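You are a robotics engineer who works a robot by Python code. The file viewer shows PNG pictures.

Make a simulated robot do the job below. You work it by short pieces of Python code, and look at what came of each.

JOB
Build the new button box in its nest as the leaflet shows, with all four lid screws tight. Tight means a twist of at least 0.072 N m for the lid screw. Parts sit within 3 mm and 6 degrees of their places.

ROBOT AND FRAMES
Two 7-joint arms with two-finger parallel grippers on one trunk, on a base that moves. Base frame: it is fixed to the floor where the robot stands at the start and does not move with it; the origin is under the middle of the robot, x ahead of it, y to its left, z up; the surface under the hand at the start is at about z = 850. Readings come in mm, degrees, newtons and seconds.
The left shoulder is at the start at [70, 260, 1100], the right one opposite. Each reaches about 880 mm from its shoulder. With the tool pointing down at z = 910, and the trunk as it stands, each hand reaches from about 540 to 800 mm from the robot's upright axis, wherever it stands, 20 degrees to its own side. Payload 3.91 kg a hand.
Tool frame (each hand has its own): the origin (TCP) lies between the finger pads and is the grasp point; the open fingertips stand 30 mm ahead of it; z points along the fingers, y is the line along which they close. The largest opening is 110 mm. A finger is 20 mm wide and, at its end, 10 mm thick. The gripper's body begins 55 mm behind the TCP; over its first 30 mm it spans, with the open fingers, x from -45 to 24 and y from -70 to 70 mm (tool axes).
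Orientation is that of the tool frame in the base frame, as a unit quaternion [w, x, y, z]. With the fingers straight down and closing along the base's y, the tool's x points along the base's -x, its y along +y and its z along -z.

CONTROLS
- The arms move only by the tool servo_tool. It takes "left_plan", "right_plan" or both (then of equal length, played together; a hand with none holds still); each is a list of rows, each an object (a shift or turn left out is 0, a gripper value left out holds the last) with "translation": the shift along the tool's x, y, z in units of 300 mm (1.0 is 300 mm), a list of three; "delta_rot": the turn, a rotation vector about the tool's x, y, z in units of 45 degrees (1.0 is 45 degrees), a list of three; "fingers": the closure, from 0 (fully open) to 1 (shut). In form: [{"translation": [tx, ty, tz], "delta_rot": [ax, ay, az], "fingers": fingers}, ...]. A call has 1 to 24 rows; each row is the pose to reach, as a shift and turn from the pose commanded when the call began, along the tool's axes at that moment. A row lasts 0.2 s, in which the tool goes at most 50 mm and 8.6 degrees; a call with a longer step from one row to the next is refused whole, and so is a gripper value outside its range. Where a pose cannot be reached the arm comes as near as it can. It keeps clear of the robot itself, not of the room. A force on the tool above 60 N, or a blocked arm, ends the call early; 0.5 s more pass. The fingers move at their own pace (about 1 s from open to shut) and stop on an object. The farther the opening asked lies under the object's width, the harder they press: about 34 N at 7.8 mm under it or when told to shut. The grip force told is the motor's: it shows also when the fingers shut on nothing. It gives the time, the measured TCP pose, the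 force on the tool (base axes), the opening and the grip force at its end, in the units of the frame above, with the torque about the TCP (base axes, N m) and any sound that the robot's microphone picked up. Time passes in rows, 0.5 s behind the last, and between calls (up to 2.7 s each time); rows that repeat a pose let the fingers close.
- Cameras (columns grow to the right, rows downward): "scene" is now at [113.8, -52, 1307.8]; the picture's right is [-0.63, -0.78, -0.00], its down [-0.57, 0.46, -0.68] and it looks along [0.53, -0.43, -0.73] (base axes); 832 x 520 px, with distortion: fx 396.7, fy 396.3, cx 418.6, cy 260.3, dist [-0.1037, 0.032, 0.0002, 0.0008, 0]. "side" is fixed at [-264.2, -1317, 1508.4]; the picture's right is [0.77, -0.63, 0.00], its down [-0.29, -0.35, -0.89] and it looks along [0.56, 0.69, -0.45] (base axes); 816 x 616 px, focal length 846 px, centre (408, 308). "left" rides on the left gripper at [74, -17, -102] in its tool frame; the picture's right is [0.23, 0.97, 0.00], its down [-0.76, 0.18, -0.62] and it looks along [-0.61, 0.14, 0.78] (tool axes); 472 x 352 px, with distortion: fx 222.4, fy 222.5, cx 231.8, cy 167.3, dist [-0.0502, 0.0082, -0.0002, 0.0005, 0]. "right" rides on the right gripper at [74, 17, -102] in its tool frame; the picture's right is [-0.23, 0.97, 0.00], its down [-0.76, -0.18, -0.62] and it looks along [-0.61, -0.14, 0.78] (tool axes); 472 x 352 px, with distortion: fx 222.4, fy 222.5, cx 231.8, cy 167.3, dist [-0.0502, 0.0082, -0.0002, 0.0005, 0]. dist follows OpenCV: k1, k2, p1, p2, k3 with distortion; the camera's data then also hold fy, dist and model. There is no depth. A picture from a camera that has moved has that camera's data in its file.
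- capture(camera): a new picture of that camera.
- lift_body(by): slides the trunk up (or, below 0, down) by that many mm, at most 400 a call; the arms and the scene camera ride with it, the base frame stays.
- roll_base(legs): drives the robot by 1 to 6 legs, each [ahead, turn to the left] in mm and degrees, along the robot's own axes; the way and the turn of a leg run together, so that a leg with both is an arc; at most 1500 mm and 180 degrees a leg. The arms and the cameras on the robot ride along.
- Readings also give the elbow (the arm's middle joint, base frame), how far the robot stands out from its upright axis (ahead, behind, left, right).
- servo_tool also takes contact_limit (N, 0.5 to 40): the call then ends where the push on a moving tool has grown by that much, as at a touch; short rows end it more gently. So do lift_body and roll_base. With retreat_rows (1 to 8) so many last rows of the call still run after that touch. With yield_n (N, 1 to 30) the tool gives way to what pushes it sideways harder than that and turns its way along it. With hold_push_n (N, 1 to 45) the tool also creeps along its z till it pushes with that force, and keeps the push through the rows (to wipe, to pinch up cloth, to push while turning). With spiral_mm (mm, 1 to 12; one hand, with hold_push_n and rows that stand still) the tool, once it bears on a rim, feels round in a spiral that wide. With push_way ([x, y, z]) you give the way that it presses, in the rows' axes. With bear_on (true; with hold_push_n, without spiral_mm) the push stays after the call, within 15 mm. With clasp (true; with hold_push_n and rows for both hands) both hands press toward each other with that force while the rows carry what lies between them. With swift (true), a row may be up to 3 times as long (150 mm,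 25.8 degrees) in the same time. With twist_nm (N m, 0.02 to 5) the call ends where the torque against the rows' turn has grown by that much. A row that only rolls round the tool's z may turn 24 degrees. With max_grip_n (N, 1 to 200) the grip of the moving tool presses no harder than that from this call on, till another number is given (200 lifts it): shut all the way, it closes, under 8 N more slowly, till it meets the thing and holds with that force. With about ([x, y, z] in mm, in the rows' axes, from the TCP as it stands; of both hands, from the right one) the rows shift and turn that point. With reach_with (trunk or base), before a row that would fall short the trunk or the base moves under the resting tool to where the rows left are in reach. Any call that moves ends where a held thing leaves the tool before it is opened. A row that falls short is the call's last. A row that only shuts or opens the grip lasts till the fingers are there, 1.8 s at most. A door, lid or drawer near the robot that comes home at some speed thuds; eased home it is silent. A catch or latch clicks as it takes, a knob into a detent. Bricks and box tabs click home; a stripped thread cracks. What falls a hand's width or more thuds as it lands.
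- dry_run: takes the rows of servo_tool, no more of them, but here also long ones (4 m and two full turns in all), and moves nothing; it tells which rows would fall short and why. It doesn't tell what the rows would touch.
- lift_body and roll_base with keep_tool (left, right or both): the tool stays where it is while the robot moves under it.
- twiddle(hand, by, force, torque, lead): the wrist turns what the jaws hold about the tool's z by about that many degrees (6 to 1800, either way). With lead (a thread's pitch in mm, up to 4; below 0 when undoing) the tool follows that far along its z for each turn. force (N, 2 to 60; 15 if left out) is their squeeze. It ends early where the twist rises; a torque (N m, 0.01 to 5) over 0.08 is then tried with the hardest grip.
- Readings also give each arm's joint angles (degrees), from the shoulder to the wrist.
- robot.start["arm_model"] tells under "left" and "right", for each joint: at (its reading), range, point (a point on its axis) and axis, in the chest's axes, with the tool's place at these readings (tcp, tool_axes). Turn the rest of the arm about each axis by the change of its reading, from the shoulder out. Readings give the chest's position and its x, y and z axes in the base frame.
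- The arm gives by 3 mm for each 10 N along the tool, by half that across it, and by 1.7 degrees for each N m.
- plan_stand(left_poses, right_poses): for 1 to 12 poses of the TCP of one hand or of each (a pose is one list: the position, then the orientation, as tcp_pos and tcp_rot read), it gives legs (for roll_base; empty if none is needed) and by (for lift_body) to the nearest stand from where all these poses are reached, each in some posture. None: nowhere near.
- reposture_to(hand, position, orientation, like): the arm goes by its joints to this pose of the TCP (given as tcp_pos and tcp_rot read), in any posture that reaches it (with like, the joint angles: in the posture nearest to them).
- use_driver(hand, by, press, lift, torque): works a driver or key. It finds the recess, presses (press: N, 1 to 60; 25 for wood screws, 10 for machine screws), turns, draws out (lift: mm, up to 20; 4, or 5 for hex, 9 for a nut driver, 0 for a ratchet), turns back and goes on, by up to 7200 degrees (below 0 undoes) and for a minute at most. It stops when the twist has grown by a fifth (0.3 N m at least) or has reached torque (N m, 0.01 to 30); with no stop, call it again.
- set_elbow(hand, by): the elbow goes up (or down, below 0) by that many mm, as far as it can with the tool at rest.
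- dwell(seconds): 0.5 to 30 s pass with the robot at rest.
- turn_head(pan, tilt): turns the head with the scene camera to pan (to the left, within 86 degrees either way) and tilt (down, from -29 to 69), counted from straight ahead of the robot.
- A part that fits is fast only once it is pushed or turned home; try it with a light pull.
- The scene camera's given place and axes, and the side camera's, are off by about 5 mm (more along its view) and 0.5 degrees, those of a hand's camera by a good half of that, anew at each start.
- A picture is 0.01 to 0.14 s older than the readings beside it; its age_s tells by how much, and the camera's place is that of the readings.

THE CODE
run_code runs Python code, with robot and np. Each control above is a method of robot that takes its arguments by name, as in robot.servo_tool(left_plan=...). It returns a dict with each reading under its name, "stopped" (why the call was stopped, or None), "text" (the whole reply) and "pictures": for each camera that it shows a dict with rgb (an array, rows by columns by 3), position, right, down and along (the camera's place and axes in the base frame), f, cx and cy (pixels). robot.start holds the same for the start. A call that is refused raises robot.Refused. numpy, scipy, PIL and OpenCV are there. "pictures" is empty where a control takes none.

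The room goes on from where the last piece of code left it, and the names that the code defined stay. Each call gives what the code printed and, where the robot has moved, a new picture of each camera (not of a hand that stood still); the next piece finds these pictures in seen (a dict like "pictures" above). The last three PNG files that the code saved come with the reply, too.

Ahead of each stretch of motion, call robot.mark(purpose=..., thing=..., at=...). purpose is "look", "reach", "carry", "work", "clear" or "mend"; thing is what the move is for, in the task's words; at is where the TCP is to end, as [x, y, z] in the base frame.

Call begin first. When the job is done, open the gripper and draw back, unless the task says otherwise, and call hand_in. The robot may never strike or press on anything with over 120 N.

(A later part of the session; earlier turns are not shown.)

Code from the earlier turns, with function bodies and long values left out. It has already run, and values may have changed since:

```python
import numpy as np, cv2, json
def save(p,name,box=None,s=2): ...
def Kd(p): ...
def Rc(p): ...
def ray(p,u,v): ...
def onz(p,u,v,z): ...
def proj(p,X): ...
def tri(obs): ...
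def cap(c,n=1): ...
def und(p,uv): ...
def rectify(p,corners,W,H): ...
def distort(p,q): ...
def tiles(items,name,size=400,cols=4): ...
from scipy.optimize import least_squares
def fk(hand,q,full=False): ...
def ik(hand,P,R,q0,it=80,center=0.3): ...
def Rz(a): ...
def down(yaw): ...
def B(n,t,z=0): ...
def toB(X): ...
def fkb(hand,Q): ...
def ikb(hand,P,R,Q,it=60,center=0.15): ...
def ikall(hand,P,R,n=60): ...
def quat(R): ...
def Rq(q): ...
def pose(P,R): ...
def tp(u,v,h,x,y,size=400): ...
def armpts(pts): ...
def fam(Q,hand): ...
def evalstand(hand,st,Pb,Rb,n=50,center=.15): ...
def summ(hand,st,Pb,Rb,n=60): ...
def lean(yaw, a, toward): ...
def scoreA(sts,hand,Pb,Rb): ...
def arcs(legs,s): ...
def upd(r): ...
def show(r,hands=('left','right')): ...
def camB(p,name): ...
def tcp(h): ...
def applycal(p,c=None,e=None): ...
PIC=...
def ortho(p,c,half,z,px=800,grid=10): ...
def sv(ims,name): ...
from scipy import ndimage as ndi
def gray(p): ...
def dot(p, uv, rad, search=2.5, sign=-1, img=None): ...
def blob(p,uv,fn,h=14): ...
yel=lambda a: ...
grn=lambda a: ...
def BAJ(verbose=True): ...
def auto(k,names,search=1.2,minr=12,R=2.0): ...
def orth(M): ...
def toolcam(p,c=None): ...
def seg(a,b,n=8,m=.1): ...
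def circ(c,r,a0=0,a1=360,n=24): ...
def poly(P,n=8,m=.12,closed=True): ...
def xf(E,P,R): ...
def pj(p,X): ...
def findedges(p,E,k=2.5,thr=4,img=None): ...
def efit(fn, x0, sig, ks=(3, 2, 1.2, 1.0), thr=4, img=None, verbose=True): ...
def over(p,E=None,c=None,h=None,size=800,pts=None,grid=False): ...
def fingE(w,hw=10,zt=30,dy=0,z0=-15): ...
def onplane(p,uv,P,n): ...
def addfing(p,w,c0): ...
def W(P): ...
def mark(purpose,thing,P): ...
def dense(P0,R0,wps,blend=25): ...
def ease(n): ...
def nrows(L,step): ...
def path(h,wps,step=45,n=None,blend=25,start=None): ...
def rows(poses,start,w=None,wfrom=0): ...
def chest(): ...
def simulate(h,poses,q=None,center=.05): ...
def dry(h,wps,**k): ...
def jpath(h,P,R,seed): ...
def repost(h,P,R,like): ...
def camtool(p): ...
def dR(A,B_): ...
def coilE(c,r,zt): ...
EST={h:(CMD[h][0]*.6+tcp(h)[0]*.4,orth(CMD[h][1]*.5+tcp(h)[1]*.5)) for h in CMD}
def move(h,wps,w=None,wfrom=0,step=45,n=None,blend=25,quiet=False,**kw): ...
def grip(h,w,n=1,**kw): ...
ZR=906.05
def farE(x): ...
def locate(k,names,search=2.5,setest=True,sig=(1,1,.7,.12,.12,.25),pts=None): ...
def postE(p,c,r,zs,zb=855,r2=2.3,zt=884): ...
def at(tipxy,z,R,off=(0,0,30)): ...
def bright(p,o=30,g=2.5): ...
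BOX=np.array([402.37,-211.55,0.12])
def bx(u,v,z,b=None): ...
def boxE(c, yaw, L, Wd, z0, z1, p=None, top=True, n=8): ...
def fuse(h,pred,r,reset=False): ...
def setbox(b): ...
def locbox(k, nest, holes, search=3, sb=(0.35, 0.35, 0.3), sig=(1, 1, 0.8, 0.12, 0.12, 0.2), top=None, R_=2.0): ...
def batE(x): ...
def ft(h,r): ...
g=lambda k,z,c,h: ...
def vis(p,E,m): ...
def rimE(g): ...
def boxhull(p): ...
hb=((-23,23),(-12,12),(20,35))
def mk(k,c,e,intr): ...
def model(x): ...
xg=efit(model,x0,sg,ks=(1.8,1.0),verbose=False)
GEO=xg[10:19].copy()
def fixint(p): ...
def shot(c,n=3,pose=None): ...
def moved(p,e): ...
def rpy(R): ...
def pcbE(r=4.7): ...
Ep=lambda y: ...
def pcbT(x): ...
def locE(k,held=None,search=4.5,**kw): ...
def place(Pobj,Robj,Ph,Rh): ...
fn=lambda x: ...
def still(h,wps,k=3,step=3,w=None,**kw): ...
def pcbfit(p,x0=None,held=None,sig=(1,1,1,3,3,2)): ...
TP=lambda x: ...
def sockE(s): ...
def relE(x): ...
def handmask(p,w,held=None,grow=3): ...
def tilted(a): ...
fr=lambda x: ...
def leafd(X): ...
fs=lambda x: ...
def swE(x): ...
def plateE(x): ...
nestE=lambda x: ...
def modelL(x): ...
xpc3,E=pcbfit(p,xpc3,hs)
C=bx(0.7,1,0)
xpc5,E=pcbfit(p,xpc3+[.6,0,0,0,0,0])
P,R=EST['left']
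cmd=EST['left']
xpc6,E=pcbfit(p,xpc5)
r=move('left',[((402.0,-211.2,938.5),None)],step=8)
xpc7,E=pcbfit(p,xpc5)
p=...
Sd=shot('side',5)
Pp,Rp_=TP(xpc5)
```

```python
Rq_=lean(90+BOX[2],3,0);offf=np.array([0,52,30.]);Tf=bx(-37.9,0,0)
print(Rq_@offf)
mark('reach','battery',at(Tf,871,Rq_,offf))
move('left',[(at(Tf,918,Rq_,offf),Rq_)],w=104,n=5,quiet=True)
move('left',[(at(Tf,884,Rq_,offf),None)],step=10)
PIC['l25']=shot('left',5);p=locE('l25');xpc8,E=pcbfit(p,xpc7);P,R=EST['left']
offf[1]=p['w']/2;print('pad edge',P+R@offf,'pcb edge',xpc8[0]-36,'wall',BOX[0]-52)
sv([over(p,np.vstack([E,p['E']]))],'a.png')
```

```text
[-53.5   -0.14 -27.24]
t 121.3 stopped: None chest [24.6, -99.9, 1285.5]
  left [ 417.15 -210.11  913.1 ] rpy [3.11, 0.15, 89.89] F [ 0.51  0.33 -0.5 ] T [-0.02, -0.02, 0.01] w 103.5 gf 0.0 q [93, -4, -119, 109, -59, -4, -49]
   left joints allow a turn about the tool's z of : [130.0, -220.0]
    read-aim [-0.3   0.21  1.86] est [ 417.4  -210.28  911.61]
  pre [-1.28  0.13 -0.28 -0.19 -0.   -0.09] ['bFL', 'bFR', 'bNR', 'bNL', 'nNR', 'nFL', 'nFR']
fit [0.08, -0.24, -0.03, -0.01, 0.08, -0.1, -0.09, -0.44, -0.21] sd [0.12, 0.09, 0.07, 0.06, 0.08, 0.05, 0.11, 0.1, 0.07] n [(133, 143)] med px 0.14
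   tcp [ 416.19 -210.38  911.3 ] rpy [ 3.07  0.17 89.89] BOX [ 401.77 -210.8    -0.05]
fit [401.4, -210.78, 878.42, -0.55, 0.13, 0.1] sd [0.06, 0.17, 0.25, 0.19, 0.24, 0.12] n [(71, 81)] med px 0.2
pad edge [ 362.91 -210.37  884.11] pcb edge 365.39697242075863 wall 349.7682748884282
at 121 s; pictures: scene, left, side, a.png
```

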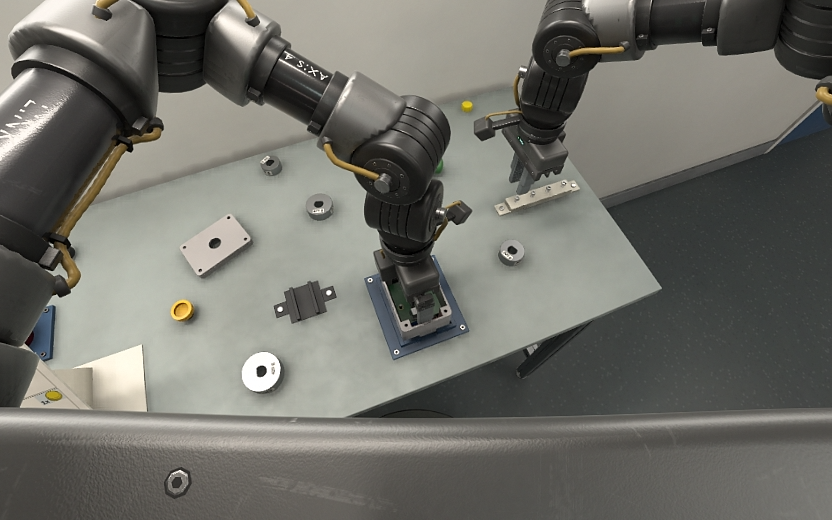

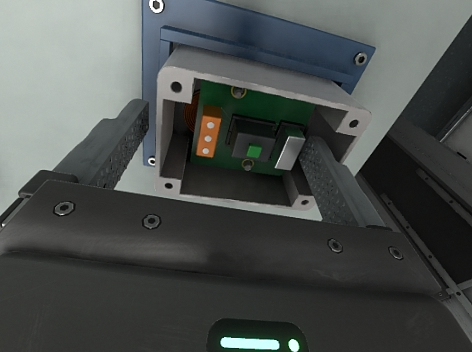

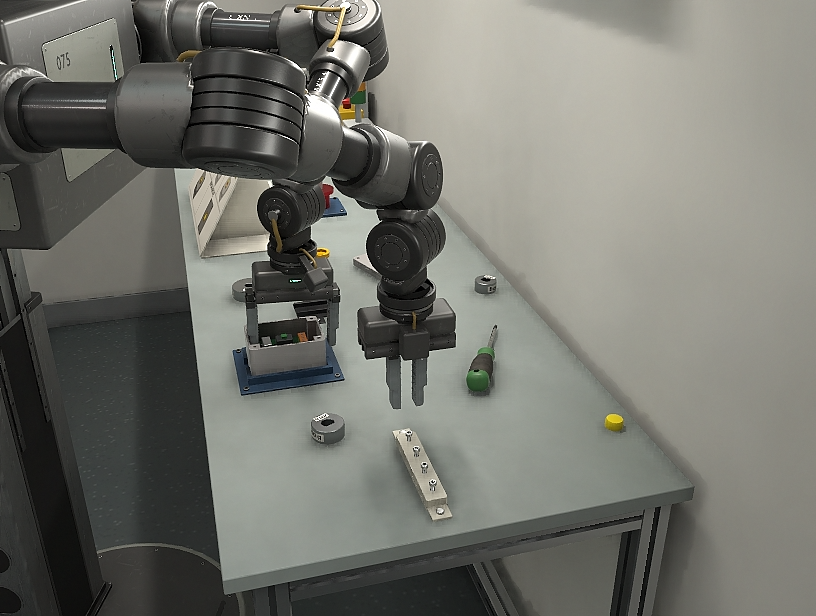

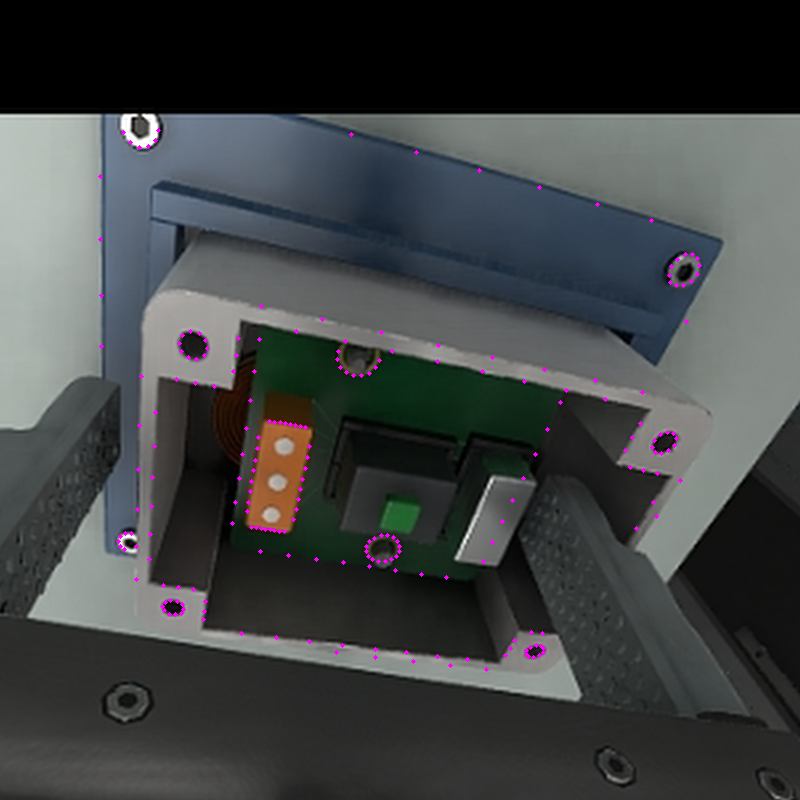

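```python
P,R=EST['left']
mark('work','battery',P+[1.2,0,-14])
r=move('left',[(P+[1.2,0,-2],None),(P+[1.2,0,-19],None)],step=3,blend=1,contact_limit=13);ft('left',r)
PIC['l26']=shot('left',5);p=locE('l26');xpc8,E=pcbfit(p,xpc8);P,R=EST['left']
print('pad edge',P+R@offf,'pcb edge',xpc8[0]-36,'wall',BOX[0]-52)
```

```text
t 123.4 stopped: stopped in row 8 (left hand): the force on the tool changed by as much as was asked; the commanded pose now lies on the row's line, as far along as the tool got chest [24.5, -99.9, 1285.4]
  left [ 418.54 -211.04  899.1 ] rpy [3.66, -0.06, 89.79] F [1.1  1.24 2.5 ] T [0.01, 0.11, 0.01] w 103.5 gf 0.0 q [92, -4, -120, 107, -58, -4, -51]
   left joints allow a turn about the tool's z of : [130.0, -220.0]
   stopped in row 8 (left hand) : the force on the tool changed by as much as was asked; the commanded pose now lies on the row's line, as far along as the tool got
    read-aim [ 1.14 -0.65  6.8 ] est [ 418.54 -211.04  899.1 ]
   F [1.1  1.24 2.5 ] T(Nmm) [-34.51 104.92  10.  ] contact at (n,t) from TCP ~ [-41.97 -13.8 ]
  pre [-0.98 -0.18  0.51 -0.24 -0.01  0.09] ['bFR', 'bNR', 'nNR', 'nFL', 'nFR']
fit [0.09, -0.12, 0.16, -0.03, 0.05, 0.01, -0.01, 0.03, 0.01] sd [0.11, 0.09, 0.09, 0.09, 0.09, 0.05, 0.12, 0.11, 0.07] n [(102, 103)] med px 0.19
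   tcp [ 417.64 -211.33  899.77] rpy [ 3.7   0.21 89.89] BOX [ 401.75 -210.77   -0.04]
fit [401.47, -211.11, 878.74, -0.78, -0.27, -0.13] sd [0.06, 0.2, 0.28, 0.24, 0.22, 0.12] n [(66, 75)] med px 0.23
pad edge [ 364.07 -211.32  873.18] pcb edge 365.4661939074722 wall 349.75442379726945
at 123 s; pictures: scene, left, side
```

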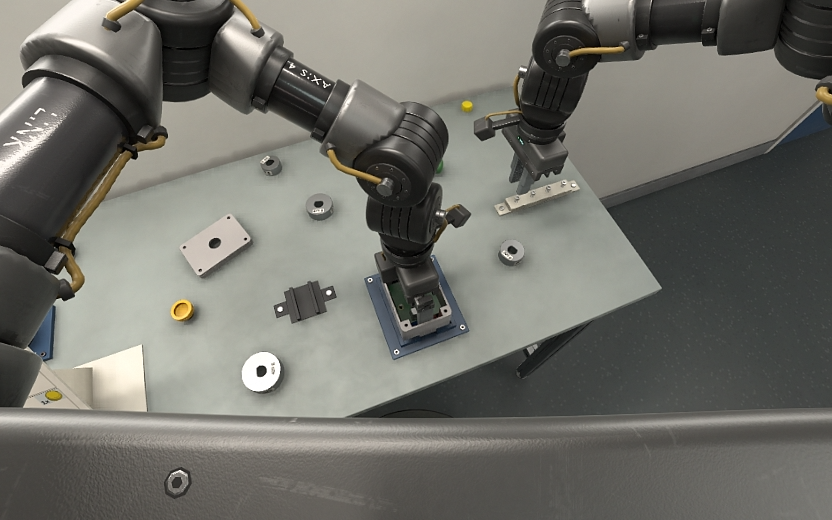

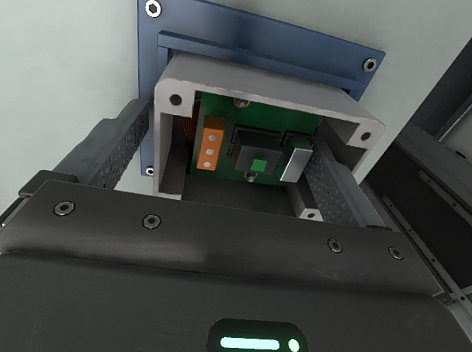

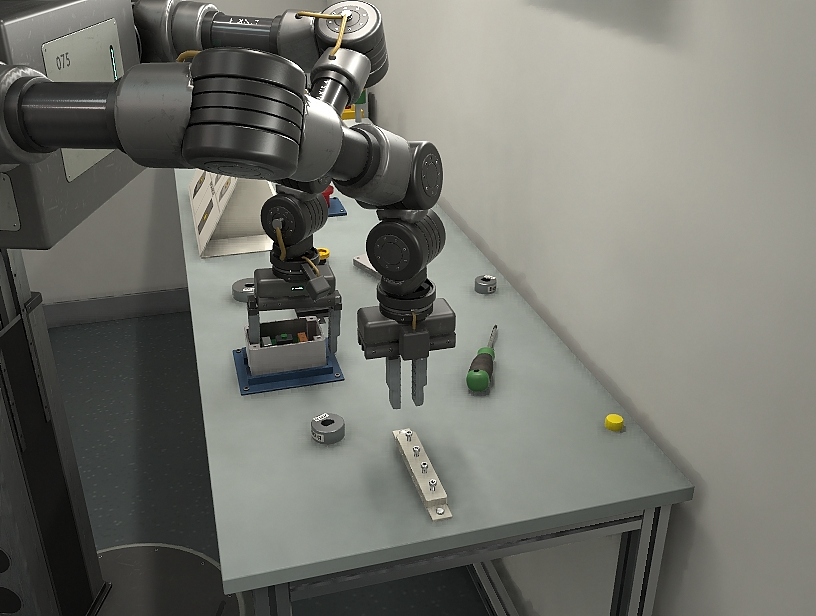

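```python
BOXnow=BOX.copy();ESTs=dict(EST)
setbox(xg[43:46]);PIC['r13']=fixint(PIC['r13']);locE('r13',hb);b13=BOX.copy();locE('r14');b14=BOX.copy()
setbox(xg[34:37]);locE('r8')
setbox(b14)
def locS(p):
    E=np.vstack([xf(rimE(GEO),bx(0,0,ZR),Rz(BOX[2]))]);f=lambda x:[(applycal(dict(p),None,np.r_[x[:3],0,0,x[3]]),E)]
    x=efit(f,np.zeros(4),[1.5,1.5,1,.15],ks=(1.2,.8));q=f(x)[0][0];q['e']=np.r_[x[:3],0,0,x[3]];return q
PIC['S4']=locS(PIC['S4']);setbox(BOXnow);EST.update(ESTs)
uu,vv=np.meshgrid(np.arange(-19,17,.4),np.arange(-6,6.1,.4))
def tex(p,x,blur):
    X=np.stack([uu,vv,0*uu],-1)@Rz(x[3]).T+x[:3];uv=pj(p,X);a=np.asarray(p['rgb'],float)
    c=np.stack([ndi.map_coordinates(a[...,i],[uv[...,1],uv[...,0]],order=3) for i in range(3)],-1)
    return ndi.gaussian_filter(c,(blur/.4,blur/.4,0))
xt=np.array([340.1,-330.5,864,30.4])
def res(p,x,b):
    A=tex(PIC['r8'],xt,b);Bm=tex(p,x,.7).reshape(-1,3);A=A.reshape(-1,3);M=np.c_[A,np.ones(len(A)),uu.ravel(),vv.ravel(),uu.ravel()**2]
    return ((M@np.linalg.lstsq(M,Bm,rcond=None)[0]-Bm)/Bm.std(0).mean()).ravel()
for ks,x0 in(([('r4',1.0),('r7',1.0),('S2',1.2),('D',1.3)],xt),([('r13',.7),('r14',.75),('S4',1.2)],np.array([373,-211.5,871,90.])),([('r13',.7),('r14',.75)],np.array([373,-211.5,871,90.]))):
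    s=least_squares(lambda x:np.concatenate([res(PIC[k],x0+x,b) for k,b in ks]),np.zeros(4)+1e-3,diff_step=None);print(ks,x0+s.x,s.fun.std())
```

```text
miss r13 bFL [ 3.5  -2.75] 83
  pre [-0.55 -0.27  0.13  0.02 -0.02 -0.  ] ['bNL', 'nNL', 'nFL']
fit [-0.4, -0.23, 0.07, 0.04, -0.02, -0.2, 0.03, -0.16, 0.05] sd [0.12, 0.09, 0.09, 0.11, 0.1, 0.05, 0.13, 0.12, 0.07] n [(75, 80)] med px 0.13
   tcp [ 380.3  -210.78  896.12] rpy [-12.51  -0.03 -90.34] BOX [ 401.66 -211.42   -0.09]
  pre [-0.47 -0.56 -0.61  0.03 -0.02 -0.24] ['bFL', 'bNL', 'nNL']
fit [0.52, 0.21, 0.62, 0.05, -0.03, 0.34, 0.04, -0.17, 0.02] sd [0.16, 0.14, 0.09, 0.09, 0.1, 0.07, 0.12, 0.13, 0.09] n [(101, 108)] med px 0.17
   tcp [ 386.45 -210.49  921.11] rpy [-12.24  -0.13 -90.23] BOX [ 401.7  -211.59   -0.07]
  pre [ 0.34 -0.5   0.38  0.01 -0.05  0.11] ['bNR', 'nNR']
fit [-0.46, 0.77, -0.74, 0.03, 0.06, 0.04, -0.19, 0.16, 0.11] sd [0.31, 0.15, 0.45, 0.12, 0.13, 0.13, 0.2, 0.22, 0.17] n [(38, 42)] med px 0.11
   tcp [ 341.5  -330.81  883.97] rpy [  -0.25   -0.15 -149.29] BOX [ 401.94 -211.16   -0.09]
fit [0.98, -0.96, 0.48, -0.14] sd [0.11, 0.09, 0.64, 0.09] n [(120, 120)] med px 0.14
[('r4', 1.0), ('r7', 1.0), ('S2', 1.2), ('D', 1.3)] [ 339.94 -331.55  864.44   30.51] 0.24316923832210888
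[('r13', 0.7), ('r14', 0.75), ('S4', 1.2)] [ 374.04 -212.19  871.38   89.37] 0.17943190283497207
[('r13', 0.7), ('r14', 0.75)] [ 374.05 -212.16  871.41   89.19] 0.14495113351639
at 123 s; pictures: none, as the robot has not moved
```

```python
ZT=848.7
P,R=EST['left'];Lc=np.array([633.1,84.5,864.1]);Ly=111.8
mark('clear','battery',P+[0,0,50])
r=move('left',[(P+[-0.2,0,16],None)],step=6,quiet=True)
H=Lc+[-4,-10,62]
mark('reach','lid',H)
move('left',[(P+[0,0,66],None),((590,20,962),down(Ly)),(H,None)],w=98,wfrom=3,blend=14)
PIC['l27']=p=shot('left',5);PIC['S5']=shot('scene',5);PIC['D5']=shot('side',5)
def lidE(hr=2.3,cr=11.2,L=54.6,Wd=39.6):
    return np.vstack([circ([a*46.32,s*31.21,0],hr,n=10) for a in(1,-1) for s in(1,-1)]+[circ([0,0,0],cr,n=24),poly([[L,Wd,0],[L,-Wd,0],[-L,-Wd,0],[-L,Wd,0]],8)])
m=handmask(p,p['w']);ok=vis(p,xf(lidE(),Lc,Rz(Ly)),m)
fl=lambda x:[(p,xf(lidE(*x[4:])[ok],x[:3],Rz(x[3])))]
xl_=efit(fl,np.r_[Lc,Ly,2.3,11.2,54.6,39.6],[3,3,1,2,.5,1,.5,.5],ks=(3,2,1))
sv([over(*fl(xl_)[0]),over(PIC['S5'],None,(418,298),45,800)],'a.png')
tiles([(PIC['D'],386,265,40),(PIC['L1'],711,358,50)],'b.png',800,2)
```

```text
t 127.0 stopped: None chest [25.1, -99.4, 1286.7]
  left [627.31  73.48 929.4 ] rpy [-0.48, -0.33, 111.78] F [-0.76 -0.   -0.3 ] T [0.02, -0.03, -0.02] w 99.4 gf 0.0 q [96, 46, -121, 108, -64, -4, -78]
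   left joints allow a turn about the tool's z of : [100.0, -250.0]
    read-aim [-1.79 -1.02  3.3 ] est [628.74  74.3  926.76]
fit [633.47, 83.02, 862.64, 111.47, 3.07, 11.37, 54.76, 39.76] sd [0.05, 0.07, 0.17, 0.06, 0.04, 0.06, 0.09, 0.08] n [(96, 96)] med px 0.14
at 127 s; pictures: scene, left, side, a.png, b.png
```

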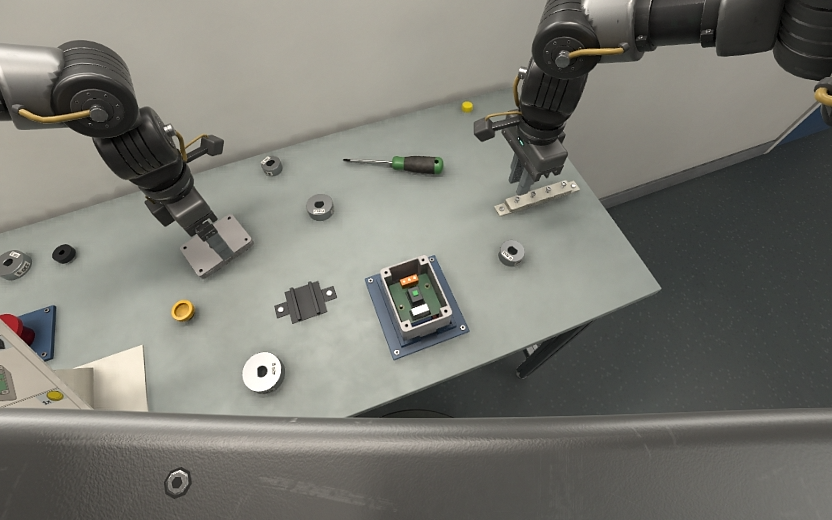

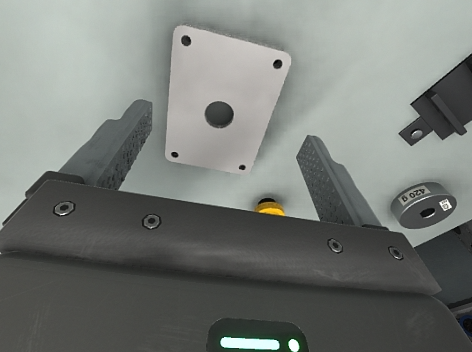

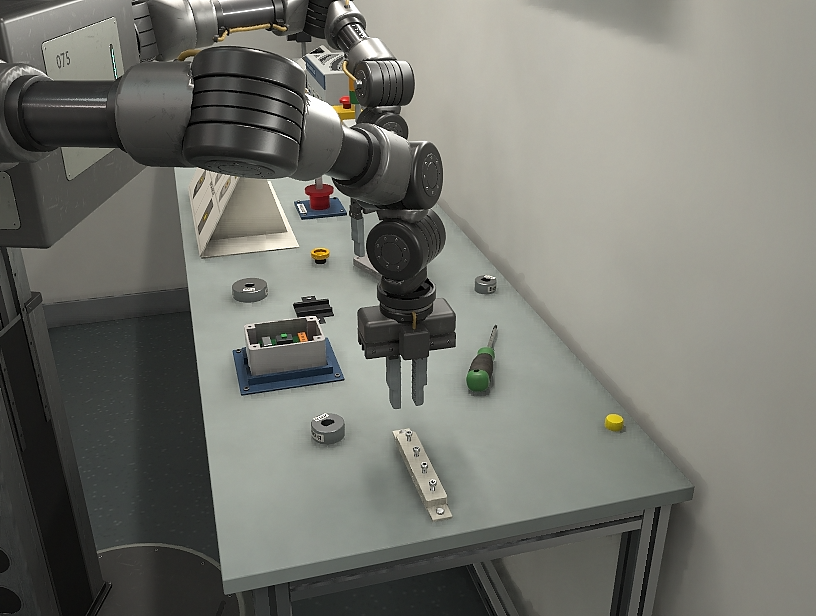

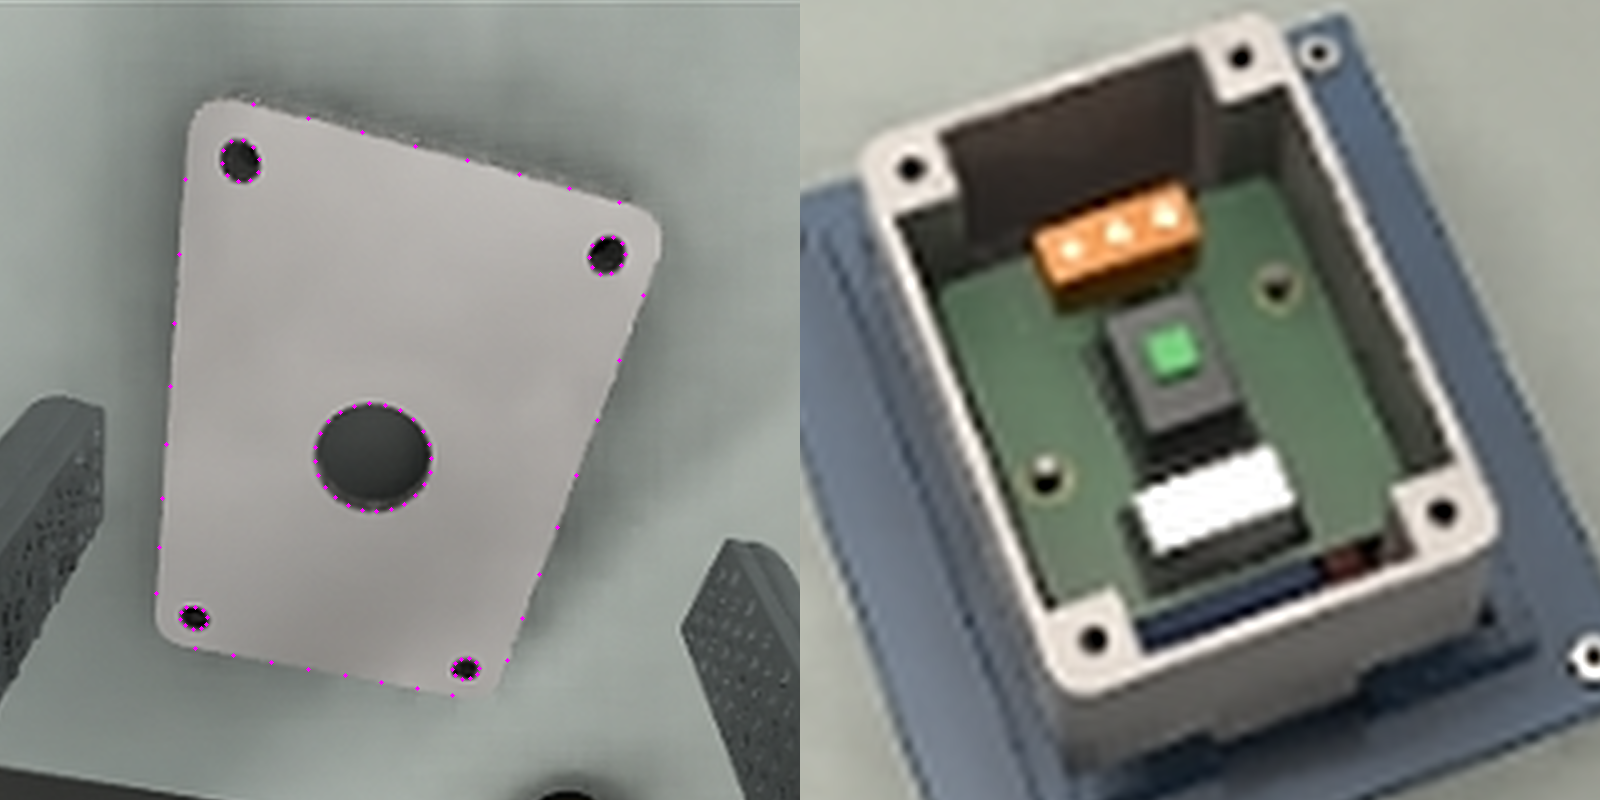

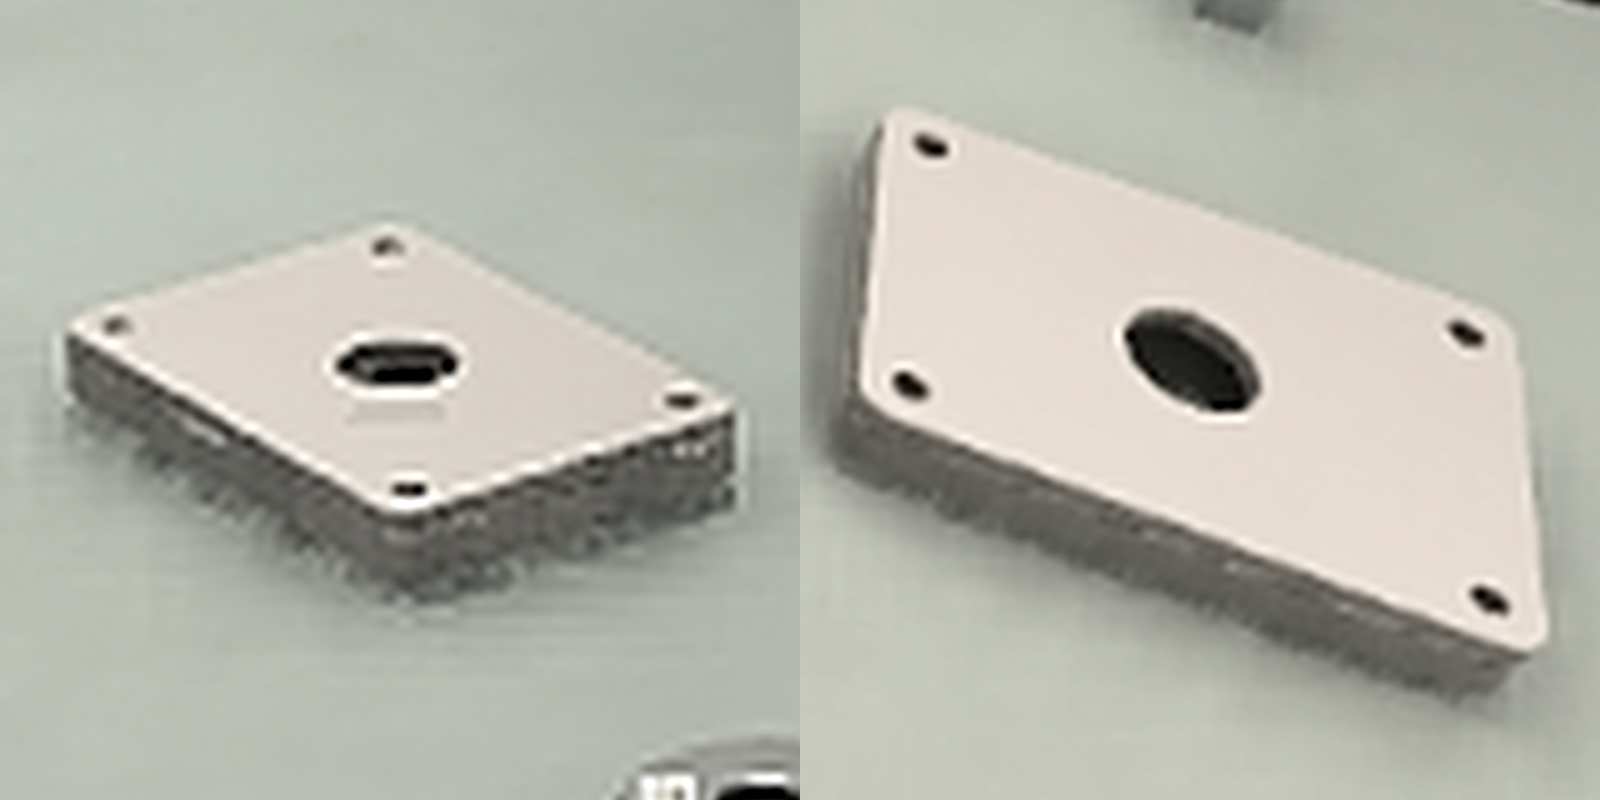

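```python
import inspect
print(list(PIC.keys()))
PIC['l20']=shot('left');PIC['S20']=shot('scene');PIC['D20']=shot('side')
sv([cv2.resize(np.asarray(PIC['l20']['rgb']),None,fx=2,fy=2,interpolation=cv2.INTER_LANCZOS4)],'a.png')
sv([cv2.resize(np.asarray(PIC['S20']['rgb']),None,fx=2,fy=2,interpolation=cv2.INTER_LANCZOS4)],'b.png')
sv([cv2.resize(np.asarray(PIC['D20']['rgb']),None,fx=2,fy=2,interpolation=cv2.INTER_LANCZOS4)],'c.png')
```

```text
['S0', 'L1', 'S2', 'D', 'l0', 'r0', 'l1', 'r1', 'r2', 'l2', 'r3', 'r4', 'r5', 'r6', 'r7', 'D2', 'S3', 'r8', 'r9', 'r10', 'r11', 'r12', 'r13', 'r14', 'r15', 'S4', 'D3', 'r16', 'r17', 'r18', 'r19', 'r20', 'r21', 'r22', 'r23', 'l3', 'l4', 'l5', 'l6', 'l7', 'l8', 'l9', 'l10', 'l11', 'l12', 'l13', 'l14', 'l15', 'l16', 'l17', 'l18', 'l19', 'l20', 'l21', 'l22', 'l23', 'l24', 'l25', 'l26', 'l27', 'S5', 'D5']
at 127 s; pictures: a.png, b.png, c.png
```

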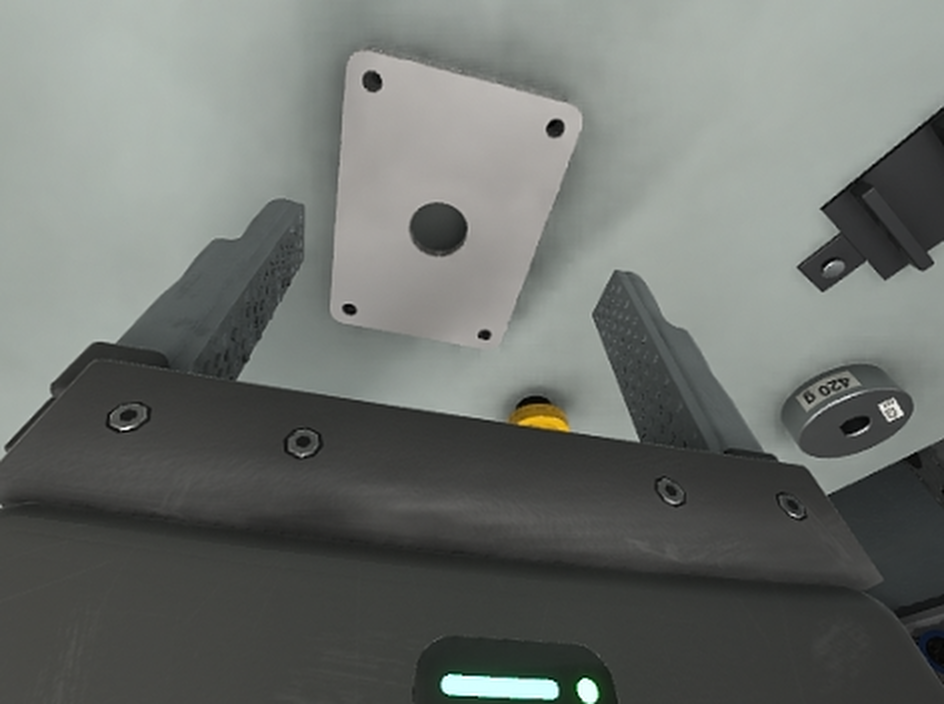

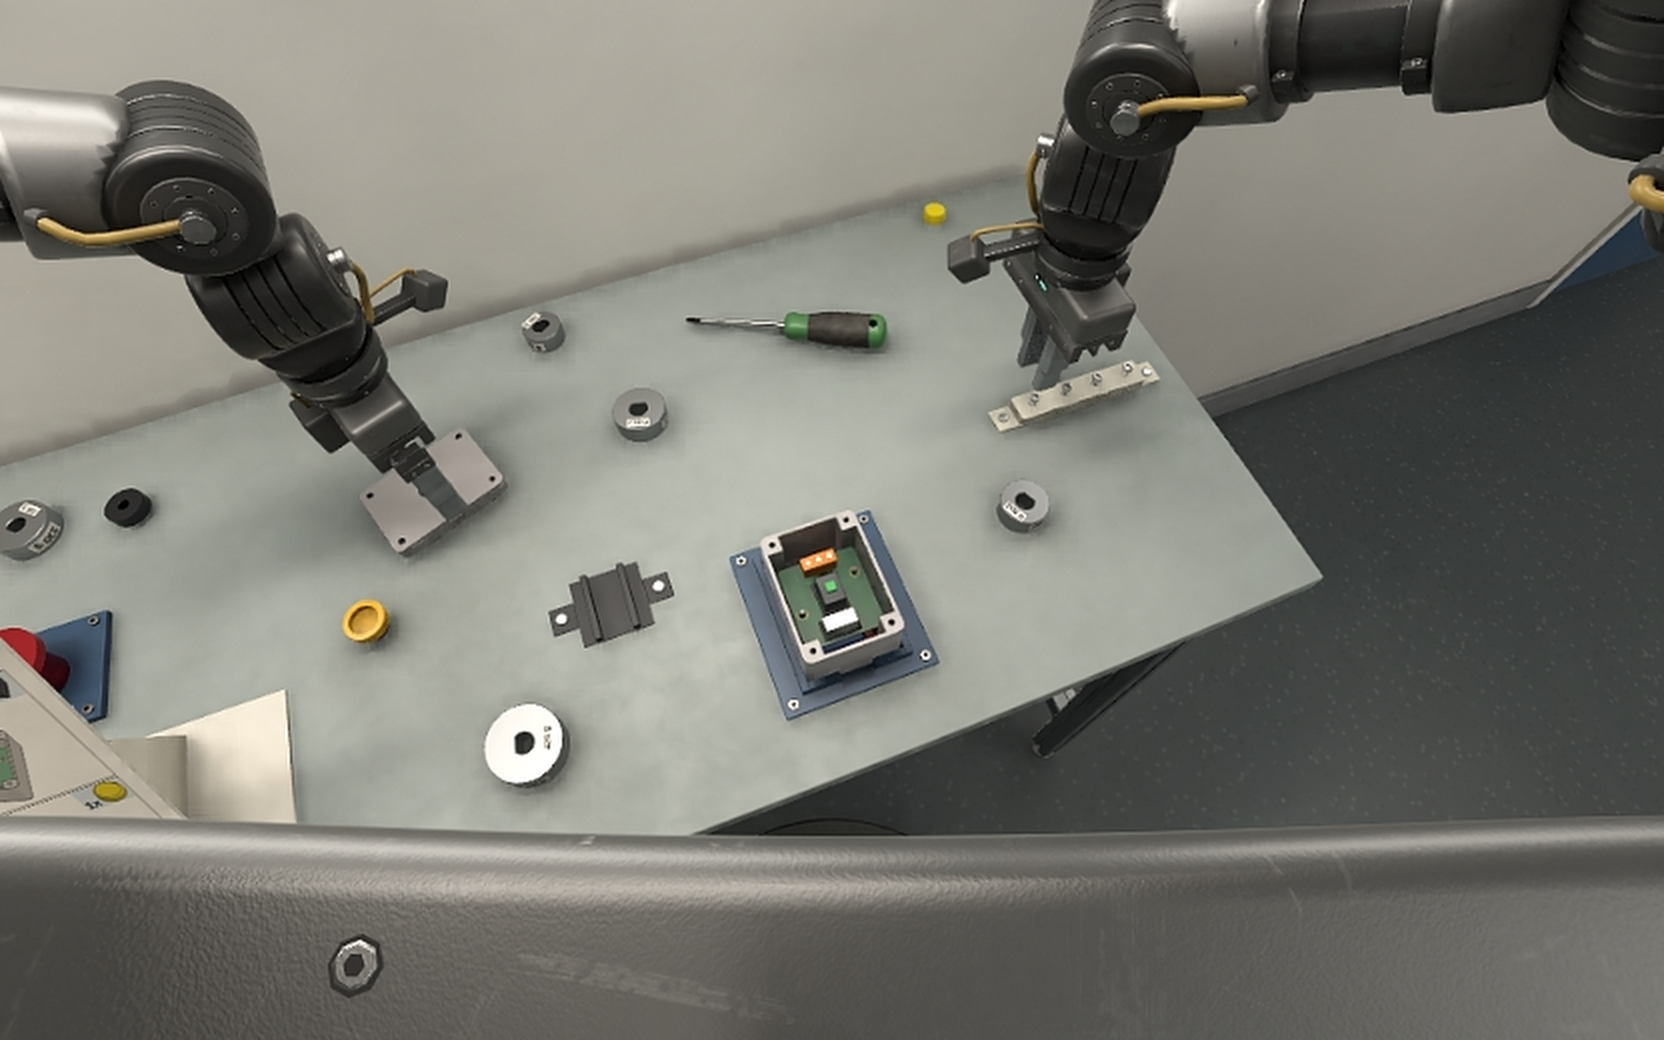

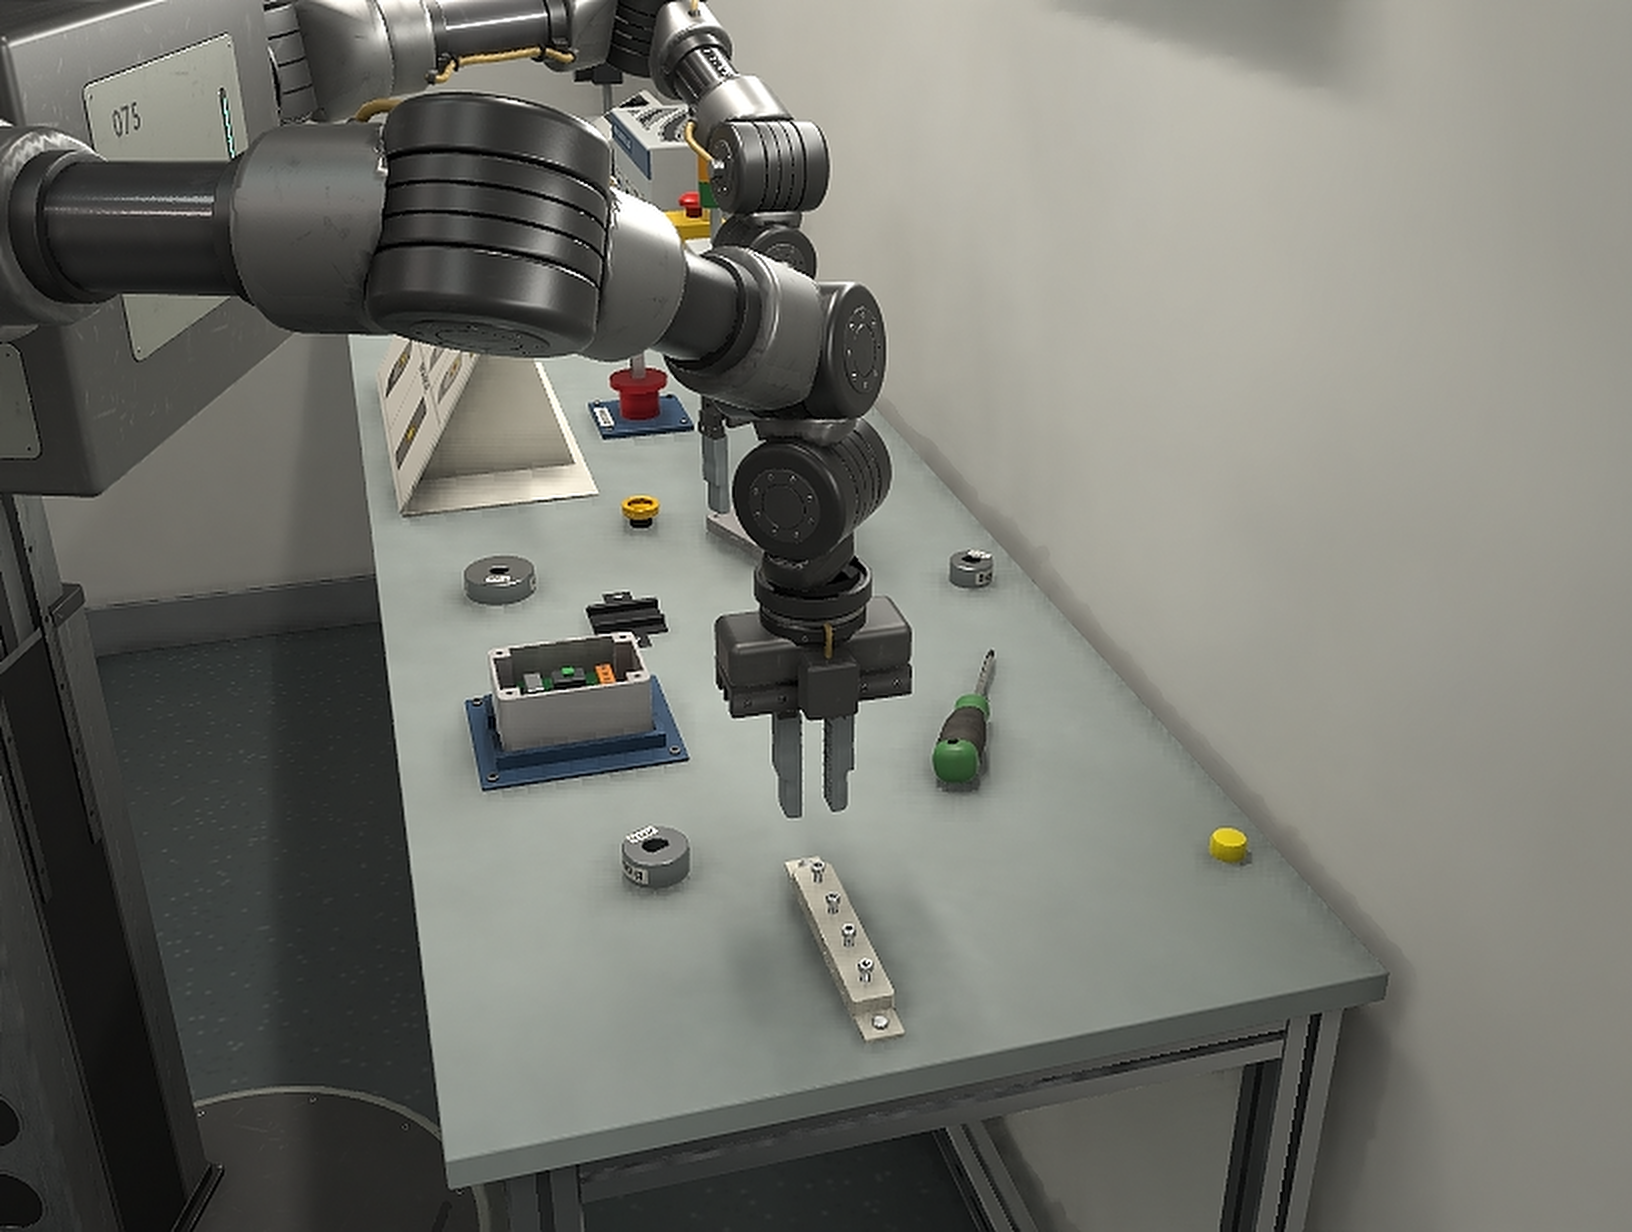

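```python
PIC['l28']=PIC['l20']
p=PIC['L1'];print(p['rgb'].shape)
sv([cv2.resize(np.asarray(p['rgb']),None,fx=2,fy=2,interpolation=cv2.INTER_LANCZOS4)],'a.png')
c=np.array([633.5,83,860])
sv([over(PIC[k],None,pj(PIC[k],c[None])[0],45,700) for k in('D','D2')],'b.png')
sv([over(PIC[k],None,pj(PIC[k],c[None])[0],45,700) for k in('S2','S4')],'c.png')
```

```text
(520, 832, 3)
at 127 s; pictures: a.png, b.png, c.png
```

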